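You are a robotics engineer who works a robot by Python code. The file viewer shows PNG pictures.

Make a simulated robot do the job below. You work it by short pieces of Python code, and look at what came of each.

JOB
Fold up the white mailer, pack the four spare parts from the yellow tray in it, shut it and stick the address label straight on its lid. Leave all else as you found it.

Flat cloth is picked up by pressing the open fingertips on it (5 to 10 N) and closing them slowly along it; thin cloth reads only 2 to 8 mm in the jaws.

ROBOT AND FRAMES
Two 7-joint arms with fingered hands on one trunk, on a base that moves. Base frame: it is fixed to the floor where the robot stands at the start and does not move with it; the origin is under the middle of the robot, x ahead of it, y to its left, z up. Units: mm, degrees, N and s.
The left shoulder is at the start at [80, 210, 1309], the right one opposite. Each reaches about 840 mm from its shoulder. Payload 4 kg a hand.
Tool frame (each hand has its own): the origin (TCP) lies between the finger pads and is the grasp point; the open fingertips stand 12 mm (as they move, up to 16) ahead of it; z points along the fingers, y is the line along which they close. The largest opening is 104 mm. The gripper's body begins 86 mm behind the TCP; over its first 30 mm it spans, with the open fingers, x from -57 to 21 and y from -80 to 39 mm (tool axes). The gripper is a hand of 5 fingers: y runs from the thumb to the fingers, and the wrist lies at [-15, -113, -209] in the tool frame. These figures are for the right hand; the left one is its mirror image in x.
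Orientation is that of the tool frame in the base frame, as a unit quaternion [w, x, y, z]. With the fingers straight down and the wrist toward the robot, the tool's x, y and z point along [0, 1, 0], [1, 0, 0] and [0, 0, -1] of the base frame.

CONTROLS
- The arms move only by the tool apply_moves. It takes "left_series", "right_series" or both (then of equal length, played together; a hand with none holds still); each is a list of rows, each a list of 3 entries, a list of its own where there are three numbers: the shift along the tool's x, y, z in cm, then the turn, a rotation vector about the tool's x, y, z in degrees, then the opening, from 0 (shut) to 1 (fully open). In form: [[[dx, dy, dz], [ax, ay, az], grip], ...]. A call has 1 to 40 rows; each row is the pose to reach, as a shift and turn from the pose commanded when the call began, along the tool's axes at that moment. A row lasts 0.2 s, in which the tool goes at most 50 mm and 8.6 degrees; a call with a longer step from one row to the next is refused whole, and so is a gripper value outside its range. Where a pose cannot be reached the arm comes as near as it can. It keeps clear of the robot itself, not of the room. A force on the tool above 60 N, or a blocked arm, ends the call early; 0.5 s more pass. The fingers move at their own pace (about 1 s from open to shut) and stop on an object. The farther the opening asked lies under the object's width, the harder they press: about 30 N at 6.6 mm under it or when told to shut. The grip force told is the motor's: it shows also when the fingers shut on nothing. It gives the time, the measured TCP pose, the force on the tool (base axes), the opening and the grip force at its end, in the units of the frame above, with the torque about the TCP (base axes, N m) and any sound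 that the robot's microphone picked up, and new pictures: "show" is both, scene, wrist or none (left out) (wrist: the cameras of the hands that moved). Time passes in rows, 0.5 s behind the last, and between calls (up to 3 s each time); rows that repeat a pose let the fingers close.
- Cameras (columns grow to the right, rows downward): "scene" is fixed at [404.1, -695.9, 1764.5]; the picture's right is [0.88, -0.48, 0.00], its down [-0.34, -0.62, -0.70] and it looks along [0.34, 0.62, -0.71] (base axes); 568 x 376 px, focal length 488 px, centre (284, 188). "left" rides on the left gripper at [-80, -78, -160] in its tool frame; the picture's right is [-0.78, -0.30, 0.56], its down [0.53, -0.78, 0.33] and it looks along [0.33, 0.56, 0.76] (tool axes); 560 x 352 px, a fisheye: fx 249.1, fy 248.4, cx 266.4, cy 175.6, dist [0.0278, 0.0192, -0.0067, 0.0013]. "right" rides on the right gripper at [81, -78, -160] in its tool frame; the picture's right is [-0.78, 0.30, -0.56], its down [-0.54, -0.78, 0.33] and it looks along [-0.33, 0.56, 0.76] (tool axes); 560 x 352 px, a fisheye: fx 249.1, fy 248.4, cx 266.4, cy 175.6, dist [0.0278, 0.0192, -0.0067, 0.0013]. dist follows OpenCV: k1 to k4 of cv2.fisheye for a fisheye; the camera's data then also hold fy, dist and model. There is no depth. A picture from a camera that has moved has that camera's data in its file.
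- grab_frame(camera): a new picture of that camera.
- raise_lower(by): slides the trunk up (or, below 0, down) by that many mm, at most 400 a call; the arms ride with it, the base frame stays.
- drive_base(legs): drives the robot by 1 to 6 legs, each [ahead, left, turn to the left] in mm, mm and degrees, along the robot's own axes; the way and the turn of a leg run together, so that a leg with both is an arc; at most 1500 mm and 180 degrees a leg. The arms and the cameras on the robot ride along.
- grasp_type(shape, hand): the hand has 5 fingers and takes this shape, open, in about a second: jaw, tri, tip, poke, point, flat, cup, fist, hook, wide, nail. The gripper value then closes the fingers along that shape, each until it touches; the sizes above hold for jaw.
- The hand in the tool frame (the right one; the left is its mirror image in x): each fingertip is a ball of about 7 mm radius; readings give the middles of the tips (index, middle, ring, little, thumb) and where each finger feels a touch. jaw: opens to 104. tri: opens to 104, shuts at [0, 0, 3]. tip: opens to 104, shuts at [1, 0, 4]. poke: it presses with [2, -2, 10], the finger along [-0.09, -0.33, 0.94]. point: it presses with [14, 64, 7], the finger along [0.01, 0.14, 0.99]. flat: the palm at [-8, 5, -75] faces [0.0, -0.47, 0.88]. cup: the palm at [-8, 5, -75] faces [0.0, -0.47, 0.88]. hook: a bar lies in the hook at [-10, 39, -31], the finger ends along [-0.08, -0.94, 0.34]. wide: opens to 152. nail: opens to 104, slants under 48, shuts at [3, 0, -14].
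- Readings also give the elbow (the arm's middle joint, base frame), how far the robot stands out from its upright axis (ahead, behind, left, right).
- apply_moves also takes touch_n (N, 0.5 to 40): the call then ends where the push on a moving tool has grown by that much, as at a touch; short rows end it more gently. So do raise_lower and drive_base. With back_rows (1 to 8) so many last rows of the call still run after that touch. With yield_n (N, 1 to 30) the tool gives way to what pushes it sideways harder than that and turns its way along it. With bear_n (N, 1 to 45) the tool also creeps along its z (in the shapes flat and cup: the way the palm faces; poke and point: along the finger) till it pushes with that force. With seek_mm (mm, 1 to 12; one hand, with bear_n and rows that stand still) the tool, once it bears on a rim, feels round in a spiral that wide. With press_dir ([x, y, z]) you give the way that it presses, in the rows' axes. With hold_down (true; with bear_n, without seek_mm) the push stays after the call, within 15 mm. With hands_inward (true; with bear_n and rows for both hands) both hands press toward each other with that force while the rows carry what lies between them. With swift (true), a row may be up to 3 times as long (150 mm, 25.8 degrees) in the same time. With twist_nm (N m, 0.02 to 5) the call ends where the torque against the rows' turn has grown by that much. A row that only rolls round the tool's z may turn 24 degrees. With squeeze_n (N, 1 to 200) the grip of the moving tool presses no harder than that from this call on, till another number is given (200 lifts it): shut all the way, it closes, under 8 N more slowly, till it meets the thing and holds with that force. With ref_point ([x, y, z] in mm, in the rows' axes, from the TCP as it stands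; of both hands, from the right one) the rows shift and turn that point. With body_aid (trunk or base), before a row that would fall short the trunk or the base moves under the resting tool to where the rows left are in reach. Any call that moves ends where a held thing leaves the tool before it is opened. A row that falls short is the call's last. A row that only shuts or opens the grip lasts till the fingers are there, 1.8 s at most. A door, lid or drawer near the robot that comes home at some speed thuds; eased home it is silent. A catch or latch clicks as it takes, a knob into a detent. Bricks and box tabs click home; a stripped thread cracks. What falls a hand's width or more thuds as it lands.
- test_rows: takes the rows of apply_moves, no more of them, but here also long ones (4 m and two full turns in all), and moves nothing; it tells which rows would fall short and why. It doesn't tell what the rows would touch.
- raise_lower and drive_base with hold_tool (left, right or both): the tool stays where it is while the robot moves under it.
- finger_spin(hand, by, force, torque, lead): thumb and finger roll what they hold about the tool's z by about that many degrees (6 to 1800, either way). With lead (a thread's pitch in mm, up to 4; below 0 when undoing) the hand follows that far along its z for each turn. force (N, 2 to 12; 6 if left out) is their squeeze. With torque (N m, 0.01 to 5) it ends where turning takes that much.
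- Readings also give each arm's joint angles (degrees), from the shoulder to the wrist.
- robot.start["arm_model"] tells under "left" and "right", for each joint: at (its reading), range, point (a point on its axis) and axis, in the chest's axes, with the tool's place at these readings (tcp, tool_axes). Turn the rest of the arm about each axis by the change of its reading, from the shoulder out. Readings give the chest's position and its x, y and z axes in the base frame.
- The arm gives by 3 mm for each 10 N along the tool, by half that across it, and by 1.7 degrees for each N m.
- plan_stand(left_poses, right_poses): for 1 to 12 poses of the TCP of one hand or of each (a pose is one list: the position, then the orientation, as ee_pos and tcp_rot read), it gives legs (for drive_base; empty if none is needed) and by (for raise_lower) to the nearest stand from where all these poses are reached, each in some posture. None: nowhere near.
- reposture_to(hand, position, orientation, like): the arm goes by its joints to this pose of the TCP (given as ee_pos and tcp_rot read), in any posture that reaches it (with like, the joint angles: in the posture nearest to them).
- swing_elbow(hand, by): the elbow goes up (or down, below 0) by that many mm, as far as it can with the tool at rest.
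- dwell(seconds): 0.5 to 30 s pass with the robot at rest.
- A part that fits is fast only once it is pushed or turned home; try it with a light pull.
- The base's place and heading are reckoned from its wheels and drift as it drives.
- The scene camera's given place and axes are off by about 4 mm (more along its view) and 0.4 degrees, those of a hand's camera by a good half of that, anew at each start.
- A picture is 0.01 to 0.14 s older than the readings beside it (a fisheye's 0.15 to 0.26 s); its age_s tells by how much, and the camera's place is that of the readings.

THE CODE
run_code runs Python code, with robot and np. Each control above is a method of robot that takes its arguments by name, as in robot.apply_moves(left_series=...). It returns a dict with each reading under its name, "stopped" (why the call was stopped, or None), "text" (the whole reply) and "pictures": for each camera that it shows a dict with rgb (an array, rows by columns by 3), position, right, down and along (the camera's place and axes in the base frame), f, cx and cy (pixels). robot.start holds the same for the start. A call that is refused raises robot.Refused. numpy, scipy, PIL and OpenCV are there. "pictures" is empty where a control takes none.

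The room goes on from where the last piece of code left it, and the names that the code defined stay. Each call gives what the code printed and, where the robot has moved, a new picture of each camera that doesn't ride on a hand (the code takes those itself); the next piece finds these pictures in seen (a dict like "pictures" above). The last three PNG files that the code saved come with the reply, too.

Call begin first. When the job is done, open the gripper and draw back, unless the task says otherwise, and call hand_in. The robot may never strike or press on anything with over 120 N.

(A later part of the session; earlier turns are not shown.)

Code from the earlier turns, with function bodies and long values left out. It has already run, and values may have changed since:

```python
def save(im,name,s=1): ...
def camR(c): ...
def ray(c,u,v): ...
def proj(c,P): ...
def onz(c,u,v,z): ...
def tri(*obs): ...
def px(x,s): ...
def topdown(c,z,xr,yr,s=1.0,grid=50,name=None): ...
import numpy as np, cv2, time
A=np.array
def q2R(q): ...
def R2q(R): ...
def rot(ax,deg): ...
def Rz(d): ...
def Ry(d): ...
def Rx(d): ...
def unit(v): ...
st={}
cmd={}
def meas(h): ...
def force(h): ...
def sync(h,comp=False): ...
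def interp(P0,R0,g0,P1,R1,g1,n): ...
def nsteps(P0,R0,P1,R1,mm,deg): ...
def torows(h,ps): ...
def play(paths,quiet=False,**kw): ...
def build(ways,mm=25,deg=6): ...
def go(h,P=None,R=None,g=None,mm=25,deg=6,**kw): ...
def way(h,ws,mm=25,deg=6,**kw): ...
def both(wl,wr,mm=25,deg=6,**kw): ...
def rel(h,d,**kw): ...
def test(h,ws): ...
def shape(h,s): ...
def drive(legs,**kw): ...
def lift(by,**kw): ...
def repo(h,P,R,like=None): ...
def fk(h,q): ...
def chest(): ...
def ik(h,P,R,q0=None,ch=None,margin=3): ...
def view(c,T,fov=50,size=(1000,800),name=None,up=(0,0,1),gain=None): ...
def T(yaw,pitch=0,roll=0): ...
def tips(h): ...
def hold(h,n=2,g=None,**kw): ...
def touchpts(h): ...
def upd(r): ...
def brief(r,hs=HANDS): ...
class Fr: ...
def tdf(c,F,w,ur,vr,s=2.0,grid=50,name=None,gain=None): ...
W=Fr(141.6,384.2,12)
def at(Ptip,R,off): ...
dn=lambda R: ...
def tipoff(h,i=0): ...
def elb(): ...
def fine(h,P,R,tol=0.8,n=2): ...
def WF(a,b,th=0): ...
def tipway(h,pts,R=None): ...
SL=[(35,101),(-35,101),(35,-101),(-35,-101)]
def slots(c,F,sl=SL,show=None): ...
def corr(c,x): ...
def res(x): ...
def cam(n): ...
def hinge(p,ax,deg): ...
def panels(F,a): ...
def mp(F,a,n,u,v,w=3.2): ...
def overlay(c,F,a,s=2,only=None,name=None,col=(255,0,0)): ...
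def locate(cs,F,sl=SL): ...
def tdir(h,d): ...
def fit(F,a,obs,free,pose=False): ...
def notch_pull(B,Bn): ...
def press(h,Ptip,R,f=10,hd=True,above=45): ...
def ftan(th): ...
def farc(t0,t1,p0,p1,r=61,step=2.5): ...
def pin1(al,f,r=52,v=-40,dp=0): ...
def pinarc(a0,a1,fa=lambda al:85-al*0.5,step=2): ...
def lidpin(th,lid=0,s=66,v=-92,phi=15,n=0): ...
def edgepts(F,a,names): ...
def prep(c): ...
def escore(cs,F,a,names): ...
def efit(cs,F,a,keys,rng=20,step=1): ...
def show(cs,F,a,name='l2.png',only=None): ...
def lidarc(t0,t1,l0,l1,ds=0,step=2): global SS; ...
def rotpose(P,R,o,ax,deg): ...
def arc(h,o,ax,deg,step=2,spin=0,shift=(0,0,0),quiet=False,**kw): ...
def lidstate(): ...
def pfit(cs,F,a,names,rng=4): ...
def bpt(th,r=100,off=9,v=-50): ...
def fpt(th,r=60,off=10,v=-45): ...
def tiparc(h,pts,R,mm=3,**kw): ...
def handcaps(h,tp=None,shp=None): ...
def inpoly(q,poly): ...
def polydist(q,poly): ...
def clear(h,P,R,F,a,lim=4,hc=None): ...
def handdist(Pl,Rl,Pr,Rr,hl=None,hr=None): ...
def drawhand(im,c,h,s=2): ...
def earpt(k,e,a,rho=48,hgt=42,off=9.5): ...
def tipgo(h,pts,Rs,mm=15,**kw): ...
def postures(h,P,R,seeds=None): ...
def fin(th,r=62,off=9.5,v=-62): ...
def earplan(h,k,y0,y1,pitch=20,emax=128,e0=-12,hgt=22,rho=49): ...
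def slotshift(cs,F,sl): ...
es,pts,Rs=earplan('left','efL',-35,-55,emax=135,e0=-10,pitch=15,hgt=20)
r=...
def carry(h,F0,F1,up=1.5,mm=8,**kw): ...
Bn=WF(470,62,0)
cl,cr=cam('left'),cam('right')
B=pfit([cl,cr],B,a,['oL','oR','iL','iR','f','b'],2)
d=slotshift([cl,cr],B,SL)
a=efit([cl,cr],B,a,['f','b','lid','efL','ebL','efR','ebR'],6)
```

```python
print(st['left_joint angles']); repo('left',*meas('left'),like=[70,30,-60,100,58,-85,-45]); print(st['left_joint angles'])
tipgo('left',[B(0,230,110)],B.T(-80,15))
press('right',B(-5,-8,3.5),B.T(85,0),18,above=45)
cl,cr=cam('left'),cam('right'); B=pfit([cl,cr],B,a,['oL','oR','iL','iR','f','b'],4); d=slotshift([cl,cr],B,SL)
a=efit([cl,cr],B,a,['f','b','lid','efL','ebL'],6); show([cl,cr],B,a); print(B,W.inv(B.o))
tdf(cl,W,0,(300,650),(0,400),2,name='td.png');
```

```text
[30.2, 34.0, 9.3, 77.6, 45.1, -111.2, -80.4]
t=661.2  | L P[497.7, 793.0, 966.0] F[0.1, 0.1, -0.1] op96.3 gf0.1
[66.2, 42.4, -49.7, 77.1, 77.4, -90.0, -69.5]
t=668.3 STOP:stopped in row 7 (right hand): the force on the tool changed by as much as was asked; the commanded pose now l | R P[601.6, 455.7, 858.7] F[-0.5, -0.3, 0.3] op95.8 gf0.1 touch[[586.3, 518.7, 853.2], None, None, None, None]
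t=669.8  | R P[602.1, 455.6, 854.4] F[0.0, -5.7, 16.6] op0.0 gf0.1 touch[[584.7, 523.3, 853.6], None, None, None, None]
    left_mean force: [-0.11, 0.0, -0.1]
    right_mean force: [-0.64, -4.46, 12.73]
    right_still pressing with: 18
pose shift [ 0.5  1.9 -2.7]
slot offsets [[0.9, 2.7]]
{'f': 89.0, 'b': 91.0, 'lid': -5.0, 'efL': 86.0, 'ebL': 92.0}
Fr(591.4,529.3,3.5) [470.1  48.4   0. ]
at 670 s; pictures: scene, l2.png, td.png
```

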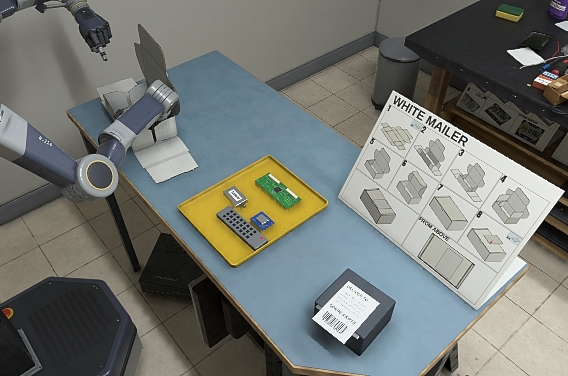

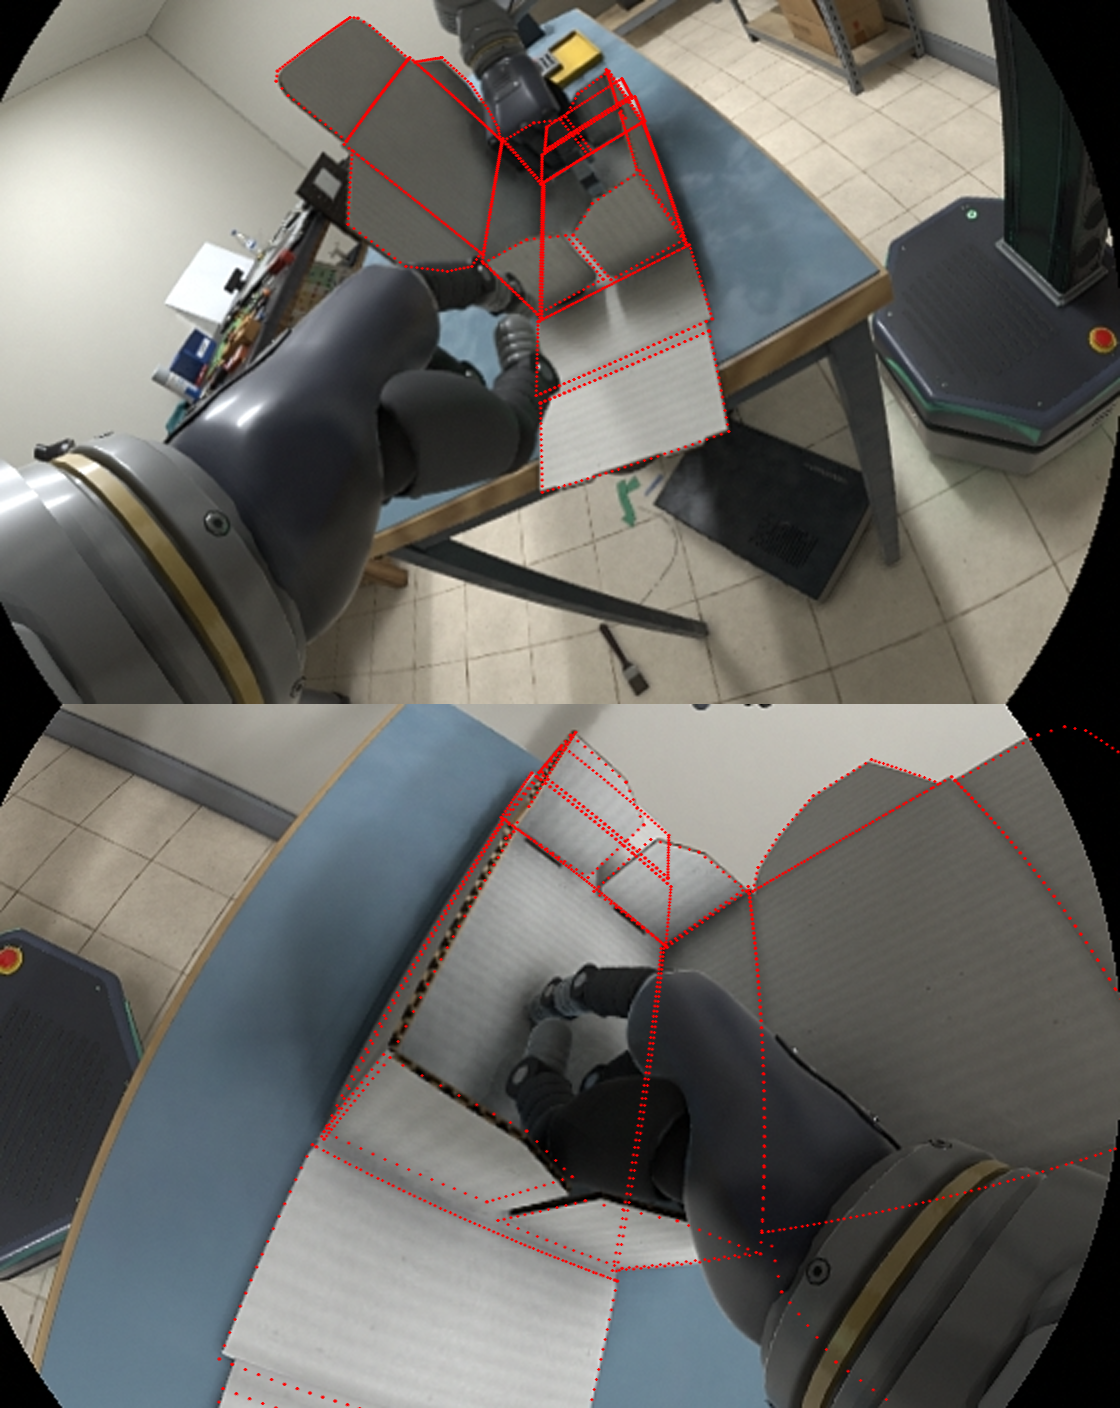

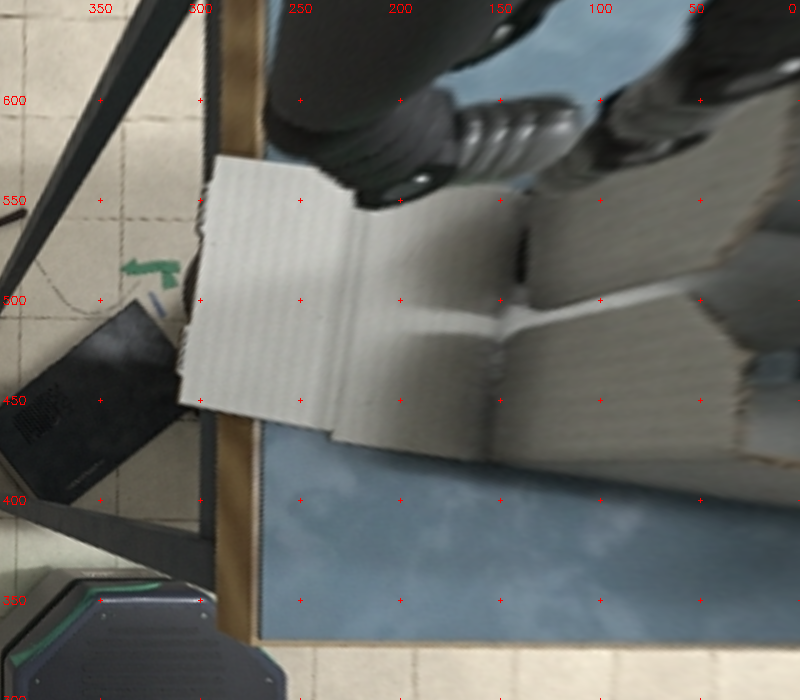

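```python
a.update(b=88,lid=-2)
def flappt(S,o,be,d=48,u=-30,off=9.5):
    sg=1 if S=='L' else -1; return mp(B,{**a,'o'+S:o,'s'+S:be/2,'i'+S:be/2},'i'+S,u,sg*(190+d),1.6-off)
plan=[(-4,0,-38,50,49),(3,6,-38,50,49),(12,16,-40,47,49),(25,24,-45,42,49),(40,28,-50,37,48),(55,30,-58,32,48),(70,30,-65,28,48),(82,30,-70,25,48),(90,36,-72,22,48),(90,55,-72,18,48),(90,75,-72,12,48),(90,95,-72,8,48)]
hc=handcaps('left'); off=tipoff('left'); pts=[];Rs=[]; q=None
for o,be,y,p_,d in plan:
    pt=flappt('L',o,be,d,u=-35+10*min(1,max(o,0)/60)); R=B.T(y,p_); P=at(pt,R,off); pts.append(pt); Rs.append(R)
    X=W.inv(P+hc[0]@R.T); tb=np.max(np.stack([X[:,1]-269,X[:,2],328-X[:,0]]),0)-hc[1]
    cz={k:v for k,v in clear('left',P,R,B,{**a,'oL':max(o,0),'sL':be/2,'iL':be/2},hc=hc).items() if 'table' not in k}
    q,e,el=ik('left',P,R,q); print(o,be,W.inv(pt).round(),'table',tb.min().round(),hc[2][tb.argmin()],cz,round(e,1),q.round(),handdist(P,R,*meas('right')))
```

```text
-4 0 [471. 289. -17.] table 12.0 f02 {'iL:f00': -3, 'iL:f01': -9, 'iL:f02': -3} 8.0 [  49.   39.  -26.    5.  110.  -87. -136.] (236, 'f02', 'f02')
3 6 [472. 291.   5.] table 14.0 f02 {'iL:f00': 2, 'iL:f01': -9, 'iL:f02': -8} 0.0 [  49.   40.  -26.    7.  110.  -89. -134.] (236, 'f02', 'f02')
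12 16 [472. 287.  34.] table 27.0 f02 {'iL:f01': -8, 'iL:f02': -6} 0.0 [  56.   33.  -29.   29.  103.  -86. -119.] (233, 'f02', 'f01')
25 24 [472. 272.  68.] table 50.0 t1 {'iL:f01': -2, 'iL:f02': -1} 0.0 [  59.   32.  -33.   44.   97.  -86. -107.] (221, 'f02', 'f01')
40 28 [471. 247.  97.] table 81.0 f21 {'iL:f01': 3, 'iL:f02': 0} 0.0 [ 59.  33. -36.  54.  93. -87. -97.] (204, 'f02', 'f01')
55 30 [469. 218. 117.] table 108.0 f11 {'iL:f02': 0} 0.0 [ 55.  37. -39.  58.  91. -89. -92.] (183, 'f02', 'f00')
70 30 [465. 186. 128.] table 121.0 f02 {'iL:f02': 0} 0.0 [ 51.  40. -41.  60.  90. -91. -88.] (158, 'f02', 'f00')
82 30 [462. 160. 131.] table 123.0 f02 {'iL:f02': 0} 0.0 [ 48.  42. -43.  61.  89. -92. -86.] (136, 'f02', 'f00')
90 36 [458. 137. 128.] table 120.0 f02 {'iL:f02': 0} 0.0 [ 46.  42. -45.  64.  87. -90. -83.] (115, 'f02', 'f00')
90 55 [456. 122. 118.] table 111.0 f02 {'iL:f02': 0} 0.0 [ 45.  41. -47.  67.  83. -89. -80.] (98, 'f02', 'f00')
90 75 [454. 111. 104.] table 96.0 f02 {'iL:f02': 0} 0.0 [ 44.  42. -49.  70.  78. -87. -75.] (81, 'f02', 'f00')
90 95 [453. 105.  87.] table 79.0 f02 {'iL:f02': 0} 0.0 [ 43.  42. -51.  71.  75. -86. -73.] (68, 'f02', 'f00')
at 670 s; pictures: none, as the robot has not moved
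```

```python
lift(-40,hold_tool='both'); sync('right',True); hold('right',4,bear_n=18,press_dir=dn(cmd['right'][1]),hold_down=True)
R0_=Rs[0]; p0=pts[0]+A([0,0,-12])
tipgo('left',[W(450,345,70),W(440,335,-30),p0],[R0_,R0_,R0_],mm=12,touch_n=5); print(W.inv(tips('left')[0])); elb()
r=tiparc('left',pts[0:4],Rs[0:4],mm=4,touch_n=5)
if not r['stopped']: r=tiparc('left',pts[4:7],Rs[4:7],mm=4,touch_n=5)
cl,cr=cam('left'),cam('right'); a.update(oL=70,sL=15,iL=15); a=efit([cl,cr],B,a,['oL'],15); show([cl,cr],B,a)
```

```text
t=670.9  | L P[562.2, 819.1, 946.4] F[-0.5, -0.9, -0.1] op96.3 gf0.0 | R P[600.9, 457.3, 854.7] F[-1.6, -3.2, 14.6] op0.0 gf0.0 touch[[583.6, 522.8, 852.4], None, None, None, None]
    right_still pressing with: 18
chest [92.3, 372.6, 1248.5]
t=671.8  | R P[601.0, 457.6, 854.6] F[-0.8, -4.6, 17.5] op0.0 gf0.1 touch[[583.1, 523.9, 853.0], None, None, None, None]
    left_mean force: [-0.13, 0.05, 0.24]
    right_mean force: [-0.98, -4.35, 18.06]
    right_still pressing with: 18
[470.6 289.5 -29.1]
elbows [array([127., 346., 146.]), array([ 201., -303.,  173.])]
left tip [-28.5 222.7  68. ] F [-0.4  0.2 -1. ] touch [[-38.2, 226.7, 85.3], None, None, None, None]
left tip [-22.8 137.5 127.9] F [-0.1  0.5 -0.5] touch [[-23.1, 129.6, 126.4], None, None, None, None]
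{'oL': 82.0}
at 697 s; pictures: scene, l2.png
```

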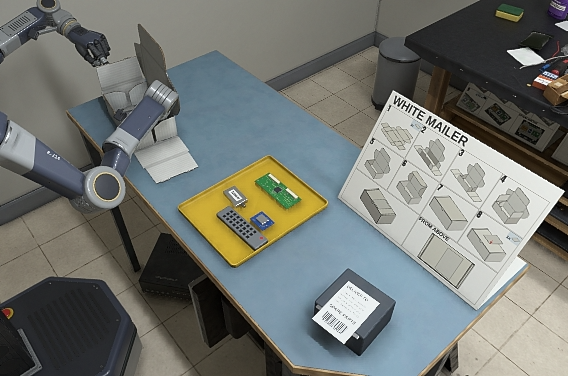

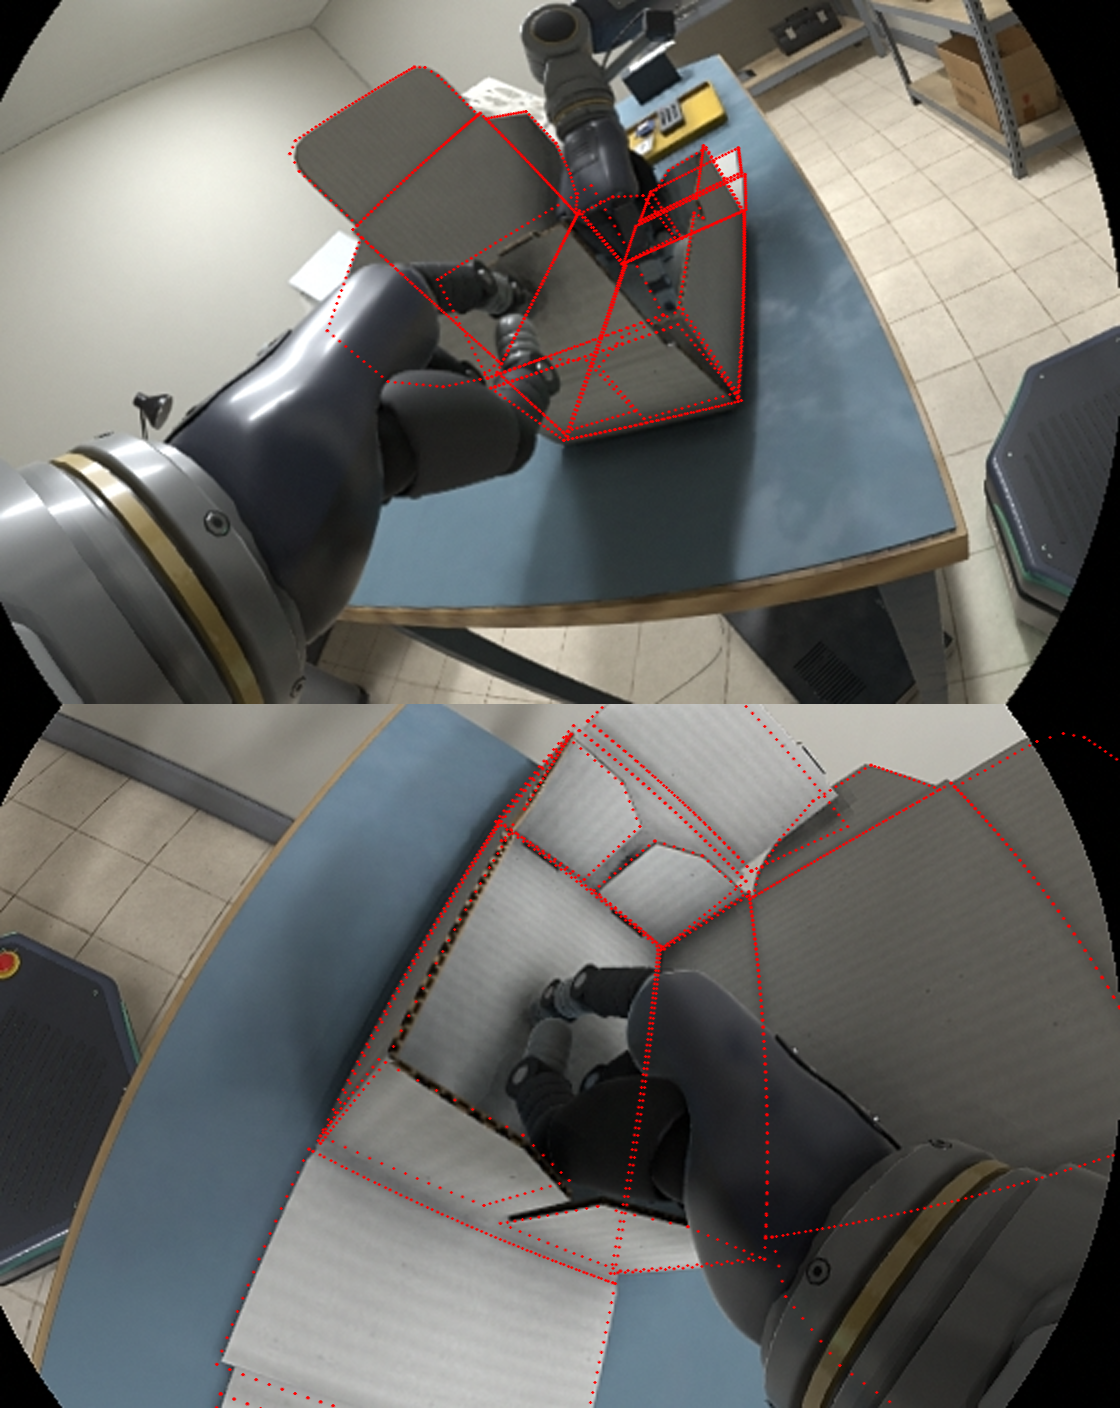

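```python
r=tiparc('left',pts[7:9],Rs[7:9],mm=3,touch_n=4)
c1=cam('right')
if not r['stopped']: r=tiparc('left',pts[9:11],Rs[9:11],mm=3,touch_n=4)
cl,cr=cam('left'),cam('right'); a.update(oL=90,sL=37,iL=37); show([cl,cr],B,a)
save(np.hstack([view(c1,B(10,110,80),55,(700,700))['rgb'],view(cr,B(10,110,80),55,(700,700))['rgb']]),'v.png')
```

```text
left tip [-23.1  87.7 127.4] F [-0.1  1.6  0.3] touch [[-24.7, 79.5, 125.9], None, None, None, None]
left tip [-24.6  60.8 104.6] F [0.3 1.2 1.3] touch [[-27.3, 54.1, 100.6], None, None, None, None]
at 704 s; pictures: scene, l2.png, v.png
```

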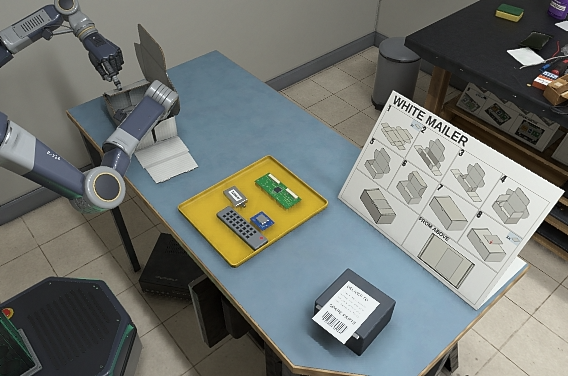

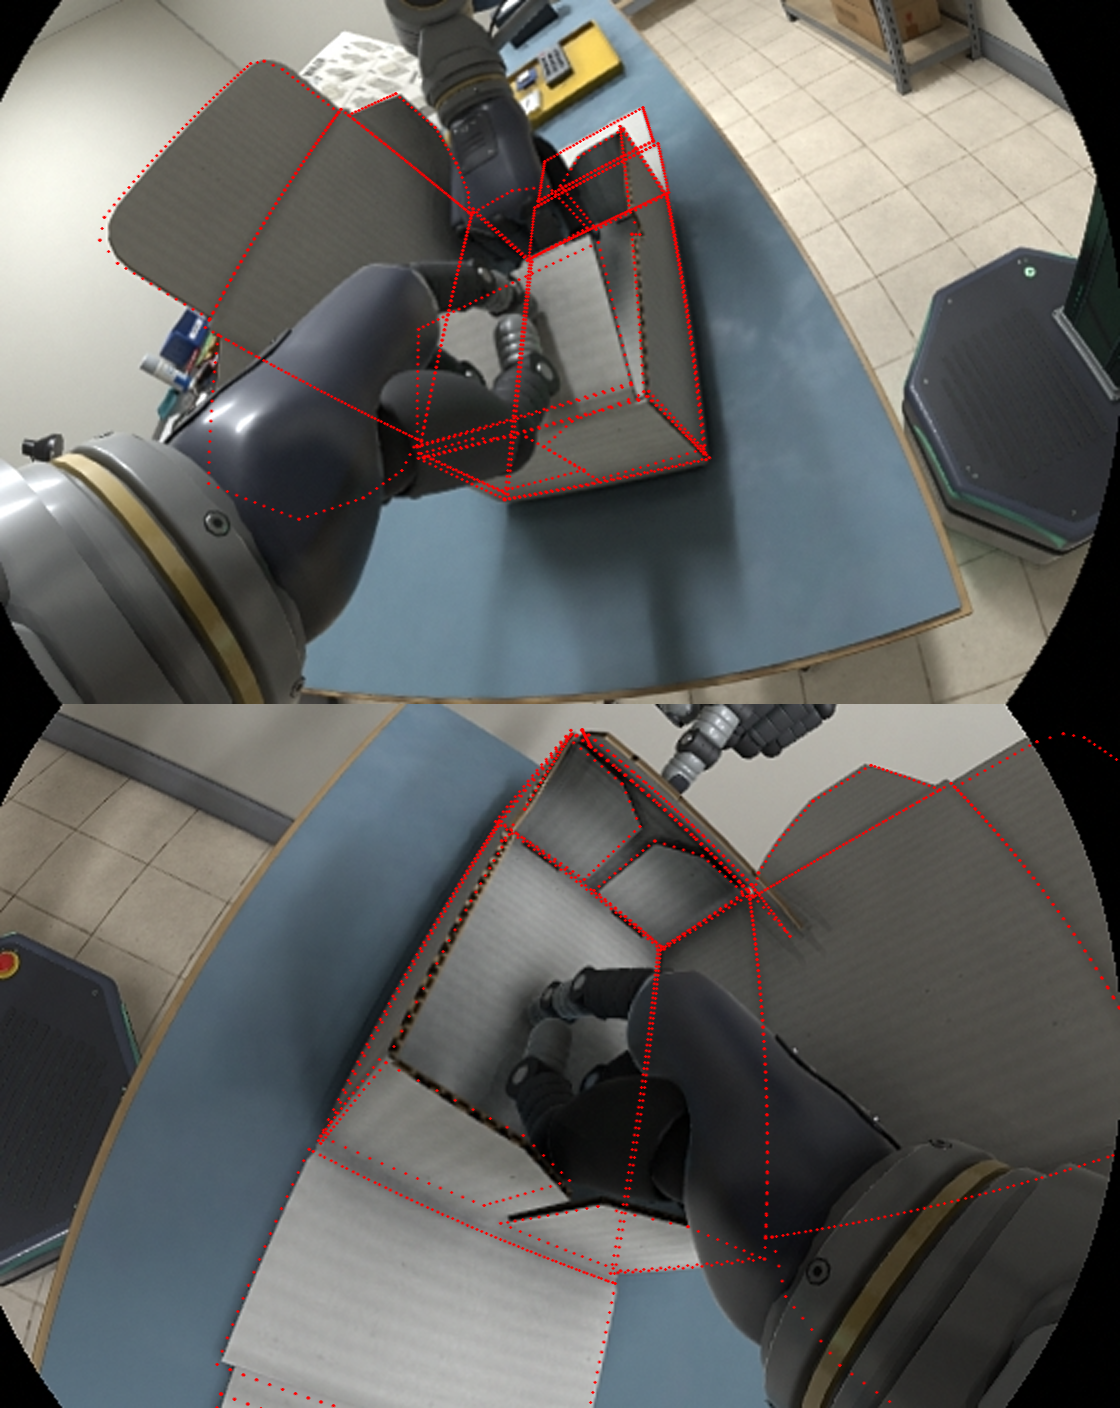

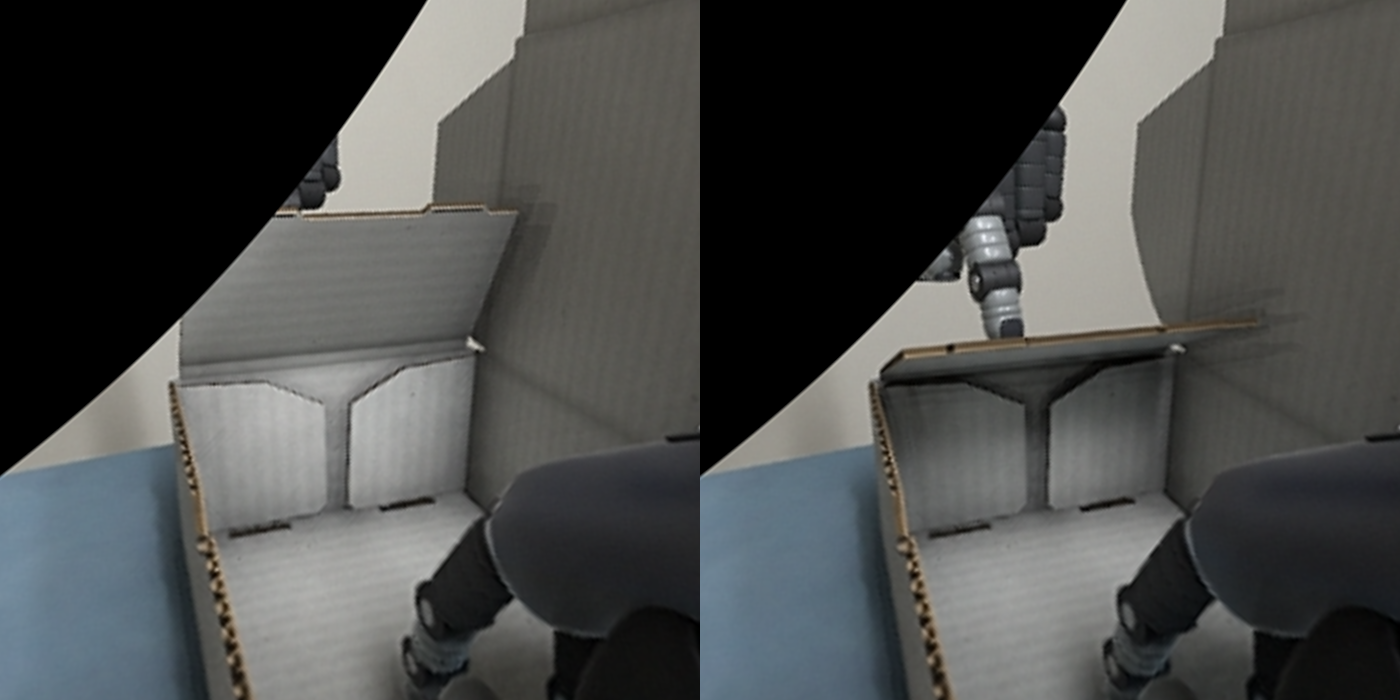

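```python
plan2=[(90,90,-75,8,48),(90,105,-78,3,48),(90,120,-80,-2,48),(90,135,-82,-8,48)]
pts2=[flappt('L',o,be,d,u=-22) for o,be,y,p_,d in plan2]; Rs2=[B.T(y,p_) for o,be,y,p_,d in plan2]
hc=handcaps('left'); off=tipoff('left')
for (o,be,*_),pt,R in zip(plan2,pts2,Rs2): P=at(pt,R,off); print(be,B.inv(pt).round(),clear('left',P,R,B,{**a,'sL':be/2,'iL':be/2},hc=hc),round(ik('left',P,R)[1],1),handdist(P,R,*meas('right')))
ims=[]
for i in range(4):
    r=tiparc('left',pts2[i:i+1],Rs2[i:i+1],mm=3,touch_n=5); ims.append(view(cam('right'),B(0,100,50),50,(600,600))['rgb'])
    if r['stopped']: break
while len(ims)<4: ims.append(ims[-1]*0)
save(np.vstack([np.hstack(ims[:2]),np.hstack(ims[2:])]),'v.png')
cl,cr=cam('left'),cam('right'); a.update(oL=90,sL=67,iL=67); show([cl,cr],B,a)
```

```text
90 [-22.  55.  91.] {'iL:f02': 0} 0.0 (70, 'f02', 'f00')
105 [-22.  53.  78.] {'iL:f02': 0} 0.0 (63, 'f02', 'f00')
120 [-22.  55.  64.] {'iL:f02': 0} 0.0 (61, 'f02', 'f01')
135 [-22.  60.  52.] {'sL:f20': 4, 'sL:t1': 3, 'sL:t2': 0, 'iL:f02': 0, 'iL:f20': 4, 'iL:t1': 3, 'iL:t2': 0} 0.0 (61, 'f02', 'f01')
left tip [-21.9  55.2  91.9] F [-0.4  0.5  1.2] touch [[-21.9, 55.1, 87.7], None, None, None, None]
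left tip [-21.3  54.   78.2] F [-0.7 -0.5  1.9] touch [[-21.6, 55.3, 73.0], None, None, None, None]
left tip [-20.4  57.7  64.1] F [-0.7 -0.8  1.6] touch [[-19.4, 59.8, 58.4], None, None, None, None]
left tip [-20.3  56.8  52.6] F [ 0.1 -0.9  1.5] touch [[-19.4, 59.3, 48.6], None, None, None, None]
at 711 s; pictures: scene, v.png, l2.png
```

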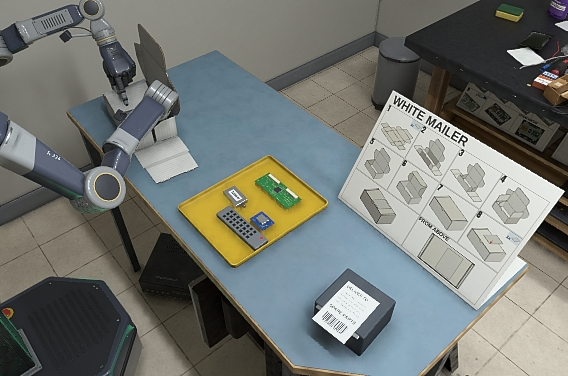

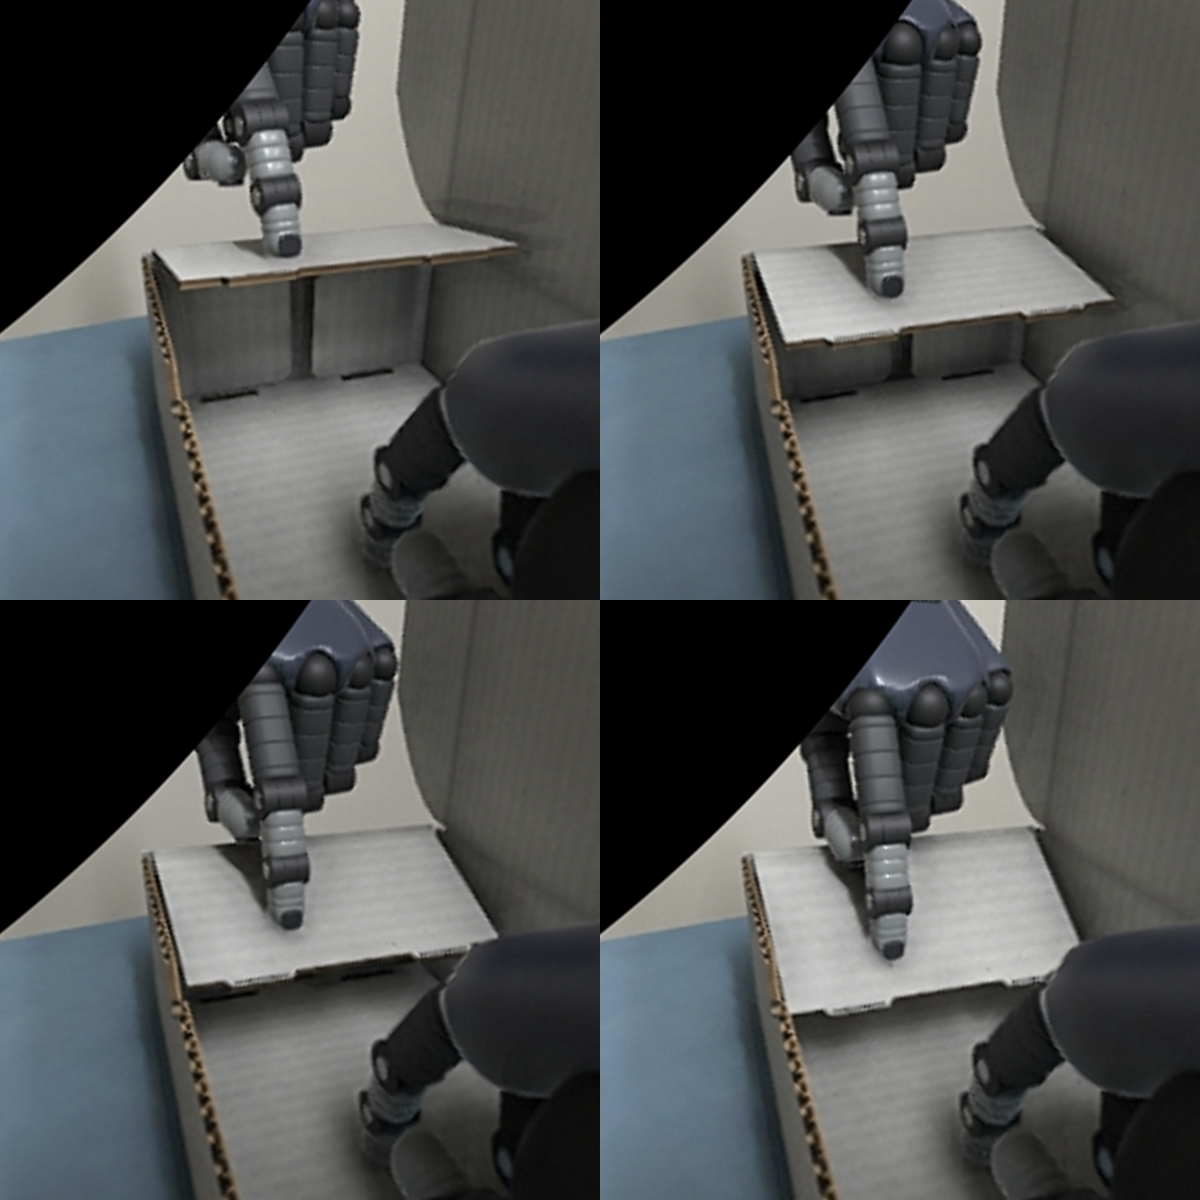

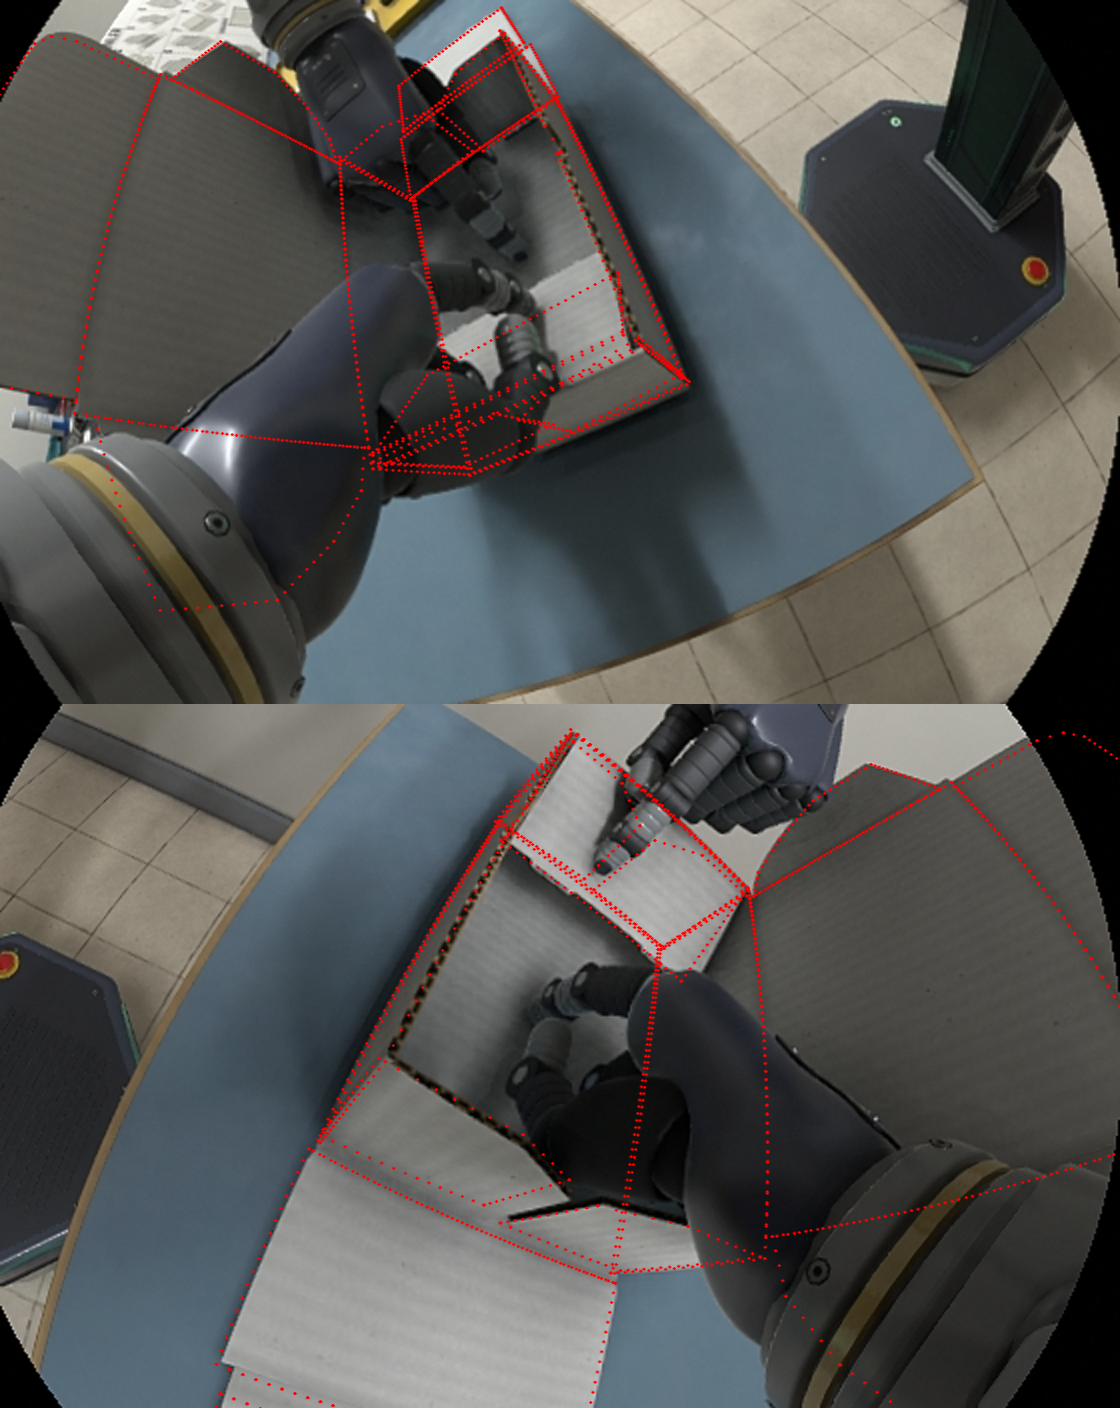

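```python
tiparc('left',[pts2[2],pts2[1],pts2[0],pts[10],pts[9],pts[8],pts[7]+A([0,0,8]),pts[6]+A([0,0,12]),pts[5]+A([0,0,25])],[Rs2[2],Rs2[1],Rs2[0],Rs[10],Rs[9],Rs[8],Rs[7],Rs[7],Rs[7]],mm=5)
tipgo('left',[B(-15,210,170)],B.T(-85,20))
cl,cr=cam('left'),cam('right')
best=max((escore([cl,cr],B,{**a,'oL':o,'sL':be/2,'iL':be/2},['oL','iL']),o,be) for o in range(40,92,2) for be in range(20,110,3)); print(best)
a.update(oL=best[1],sL=best[2]/2,iL=best[2]/2); show([cl,cr],B,a)
```

```text
left tip [-27.2 169.7 139.3] F [-0.3 -0.  -0.1] touch None
(np.float64(975.9975635301655), 74, 77)
at 721 s; pictures: scene, l2.png
```

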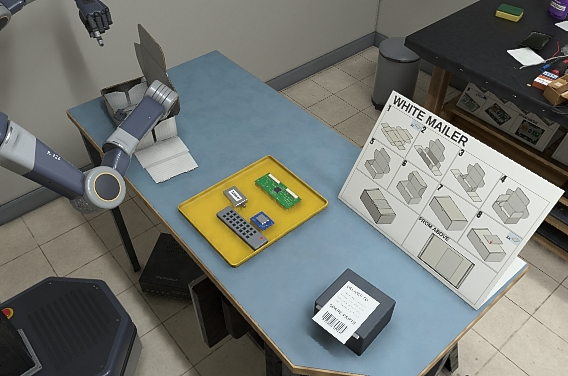

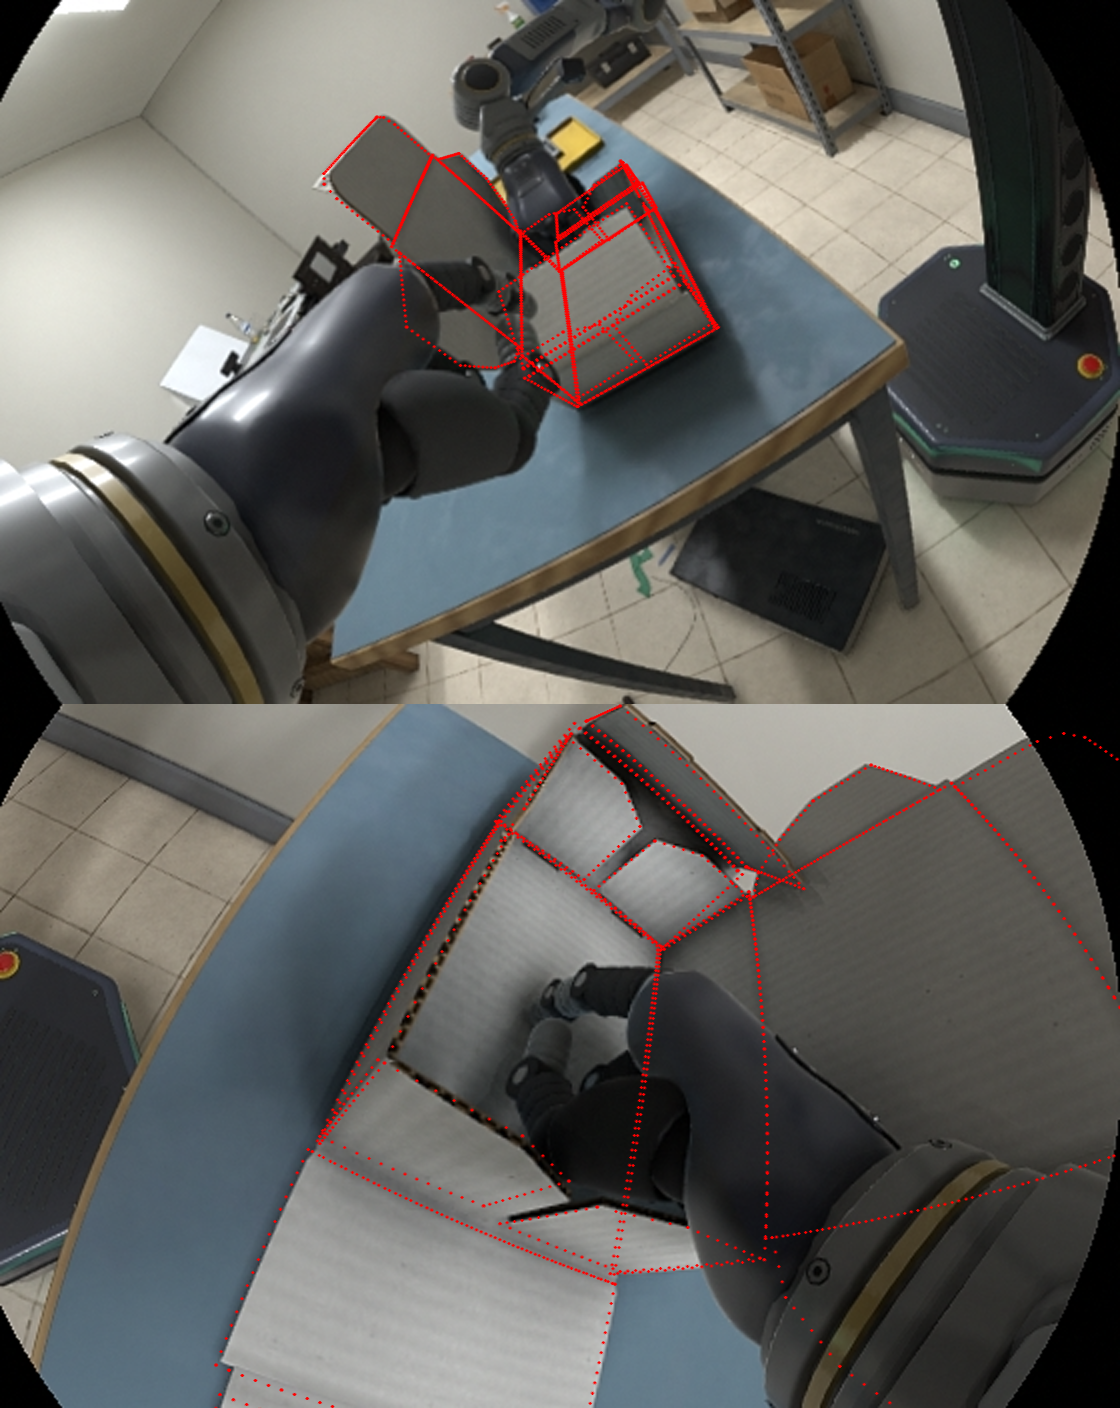

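```python
shape('left','jaw'); hold('left',2,g=0.62,quiet=True); print(st['left_fingertips'])
def jawtips(h,g):
    o=A([[6,59,3],[-11,59,4],[-28,60,0],[-43,57,-19],[0,-60,2.]]); s_=A([[6,7,4],[-11,7,4],[-27,8,0],[-42,10,-12],[0,-8,3.]]); t=s_+(o-s_)*g
    if h=='left': t[:,0]*=-1
    return t
JP=[(72,50,50,38,.62),(78,68,50,38,.62),(86,78,49,37,.62),(90,95,48,30,.60),(90,115,48,20,.52),(90,135,48,8,.43),(90,150,46,2,.33),(90,165,44,0,.23),(90,178,43,0,.14)]
def jawpose(S,o,be,d,pitch,g):
    h='left' if S=='L' else 'right'; R=B.T(-90 if S=='L' else 90,pitch); return at(flappt(S,o,be,d,u=-20),R,jawtips(h,g)[0]),R,g
q=None
for k in JP:
    P,R,g=jawpose('L',*k); hc=handcaps('left',jawtips('left',g),'jaw'); q,e,el=ik('left',P,R,q)
    print(k,B.inv(P+R@jawtips('left',g)[4]).round(),clear('left',P,R,B,{**a,'oL':k[0],'sL':k[1]/2,'iL':k[1]/2},hc=hc),round(e,1),q[5].round(),handdist(P,R,*meas('right'),hl=hc))
```

```text
left jaw [[-5.6, 58.8, 3.3], [10.8, 55.1, 4.4], [27.2, 54.9, 1.5], [43.2, 49.0, -14.0], [-1.0, -55.4, 3.1]] None
[[-6.7, 38.4, 4.0], [10.8, 39.3, 4.4], [27.6, 40.3, -0.8], [42.7, 40.5, -11.2], [-0.2, -38.7, 2.7]]
(72, 50, 50, 38, 0.62) [-14. 175.  79.] {'iL:f02': 0, 'iL:f12': 0, 'iL:f22': 3} 0.0 -109.0 (134, 'f12', 'f00')
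(78, 68, 50, 38, 0.62) [-14. 148.  69.] {'iL:f02': 0, 'iL:f12': 0, 'iL:f22': 4} 0.0 -106.0 (106, 'f12', 'f00')
(86, 78, 49, 37, 0.62) [-14. 129.  58.] {'iL:f02': 0, 'iL:f12': 0, 'iL:f22': 4} 0.0 -103.0 (82, 'f12', 'f00')
(90, 95, 48, 30, 0.6) [-14. 121.  49.] {'efL:t2': 3, 'oL:t2': 2, 'iL:f02': 0, 'iL:f12': 0, 'iL:f22': 4} 0.0 -99.0 (64, 'f12', 'f00')
(90, 115, 48, 20, 0.52) [-14. 119.  46.] {'efL:t2': 1, 'oL:t2': 0, 'iL:f02': 0, 'iL:f12': 0, 'iL:f22': 4} 0.0 -96.0 (58, 'f12', 'f00')
(90, 135, 48, 8, 0.43) [-14. 119.  44.] {'efL:t2': 1, 'oL:t2': 0, 'iL:f02': 0, 'iL:f12': 0, 'iL:f22': 3} 0.0 -93.0 (56, 'f21', 'f00')
(90, 150, 46, 2, 0.33) [-14. 119.  42.] {'efL:t2': 0, 'oL:t2': 0, 'iL:f02': 0, 'iL:f12': 0, 'iL:f22': 3} 0.0 -92.0 (59, 'f21', 'f01')
(90, 165, 44, 0, 0.23) [-14. 119.  38.] {'efL:t2': 0, 'oL:t2': 0, 'iL:f02': 0, 'iL:f12': 0, 'iL:f22': 2} 0.0 -92.0 (63, 'f20', 'f00')
(90, 178, 43, 0, 0.14) [-14. 119.  34.] {'efL:t2': 0, 'oL:t2': 0, 'iL:f02': 0, 'iL:f12': 0, 'iL:f22': 2, 'iL:f32': 3} 0.0 -92.0 (69, 'f20', 'f00')
at 723 s; pictures: scene
```

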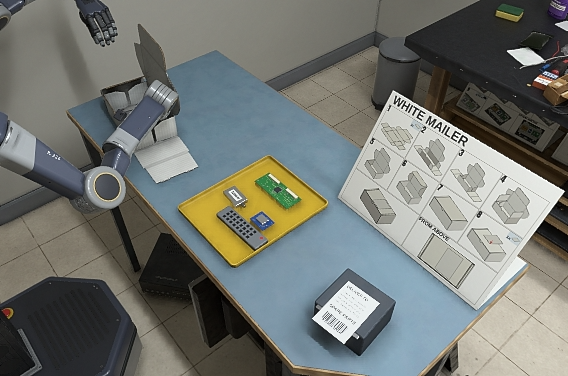

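```python
def tb(h): 
    t=touchpts(h); return None if t is None else [None if x is None else B.inv(x).round().tolist() for x in t]
def jstep(S,k,mm=2.5,**kw):
    h='left' if S=='L' else 'right'; ps=build({h:[jawpose(S,*k)]},mm,2)[h]; r=play({h:ps+[ps[-1]]*3},quiet=True,**kw)
    print(k,'F',B.R.T@A(r.get(h+'_mean force',r[h+'_contact_force'])),'op',r[h+'_opening'],'gf',r[h+'_gripper_force'],tb(h),r.get('sound') or r.get('sounds') or '', [ (kk,r[kk]) for kk in r if 'sound' in kk or 'hear' in kk]); return r
def sheet(ims,name='v.png',n=2):
    ims=list(ims)
    while len(ims)%n: ims.append(ims[-1]*0)
    save(np.vstack([np.hstack(ims[i:i+n]) for i in range(0,len(ims),n)]),name)
P,R,g=jawpose('L',*JP[0]); sync('left'); go('left',P+B.d(0,10,20),R,g,quiet=True); fine('left',P,R)
ims=[]
for k in JP[1:8]:
    r=jstep('L',k)
    if k[1]>=115: ims.append(view(cam('right'),B(0,100,45),45,(600,600))['rgb'])
    if r['stopped'] or np.linalg.norm(force('left'))>12: break
sheet(ims); cl=cam('left'); save(cl['rgb'],'l.png',2)
```

```text
(78, 68, 50, 38, 0.62) F [ 0.   0.  -0.1] op 65.2 gf 0.0 None  []
(86, 78, 49, 37, 0.62) F [0.1 0.2 0.4] op 65.4 gf 0.1 [None, [-5.0, 61.0, 98.0], None, None, [-12.0, 123.0, 59.0]]  []
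(90, 95, 48, 30, 0.6) F [-0.3  0.2  0.2] op 63.9 gf 0.0 [None, [-3.0, 52.0, 80.0], None, None, None]  []
(90, 115, 48, 20, 0.52) F [0.1 0.7 1.1] op 51.3 gf 0.0 [None, [-1.0, 53.0, 62.0], None, None, [-13.0, 110.0, 48.0]]  []
(90, 135, 48, 8, 0.43) F [-0.3 -0.6  2. ] op 44.4 gf 0.0 [None, [1.0, 60.0, 44.0], None, None, None]  []
(90, 150, 46, 2, 0.33) F [ 0.1 -1.6  1. ] op 31.7 gf 4.5 [[-19.0, 77.0, 42.0], [-1.0, 77.0, 41.0], None, None, [-12.0, 111.0, 45.0]]  []
(90, 165, 44, 0, 0.23) F [-0.6  2.8  2.9] op 22.8 gf 3.3 [[-18.0, 89.0, 39.0], None, [16.0, 92.0, 42.0], None, [-11.0, 111.0, 42.0]]  []
at 742 s; pictures: scene, v.png, l.png
```

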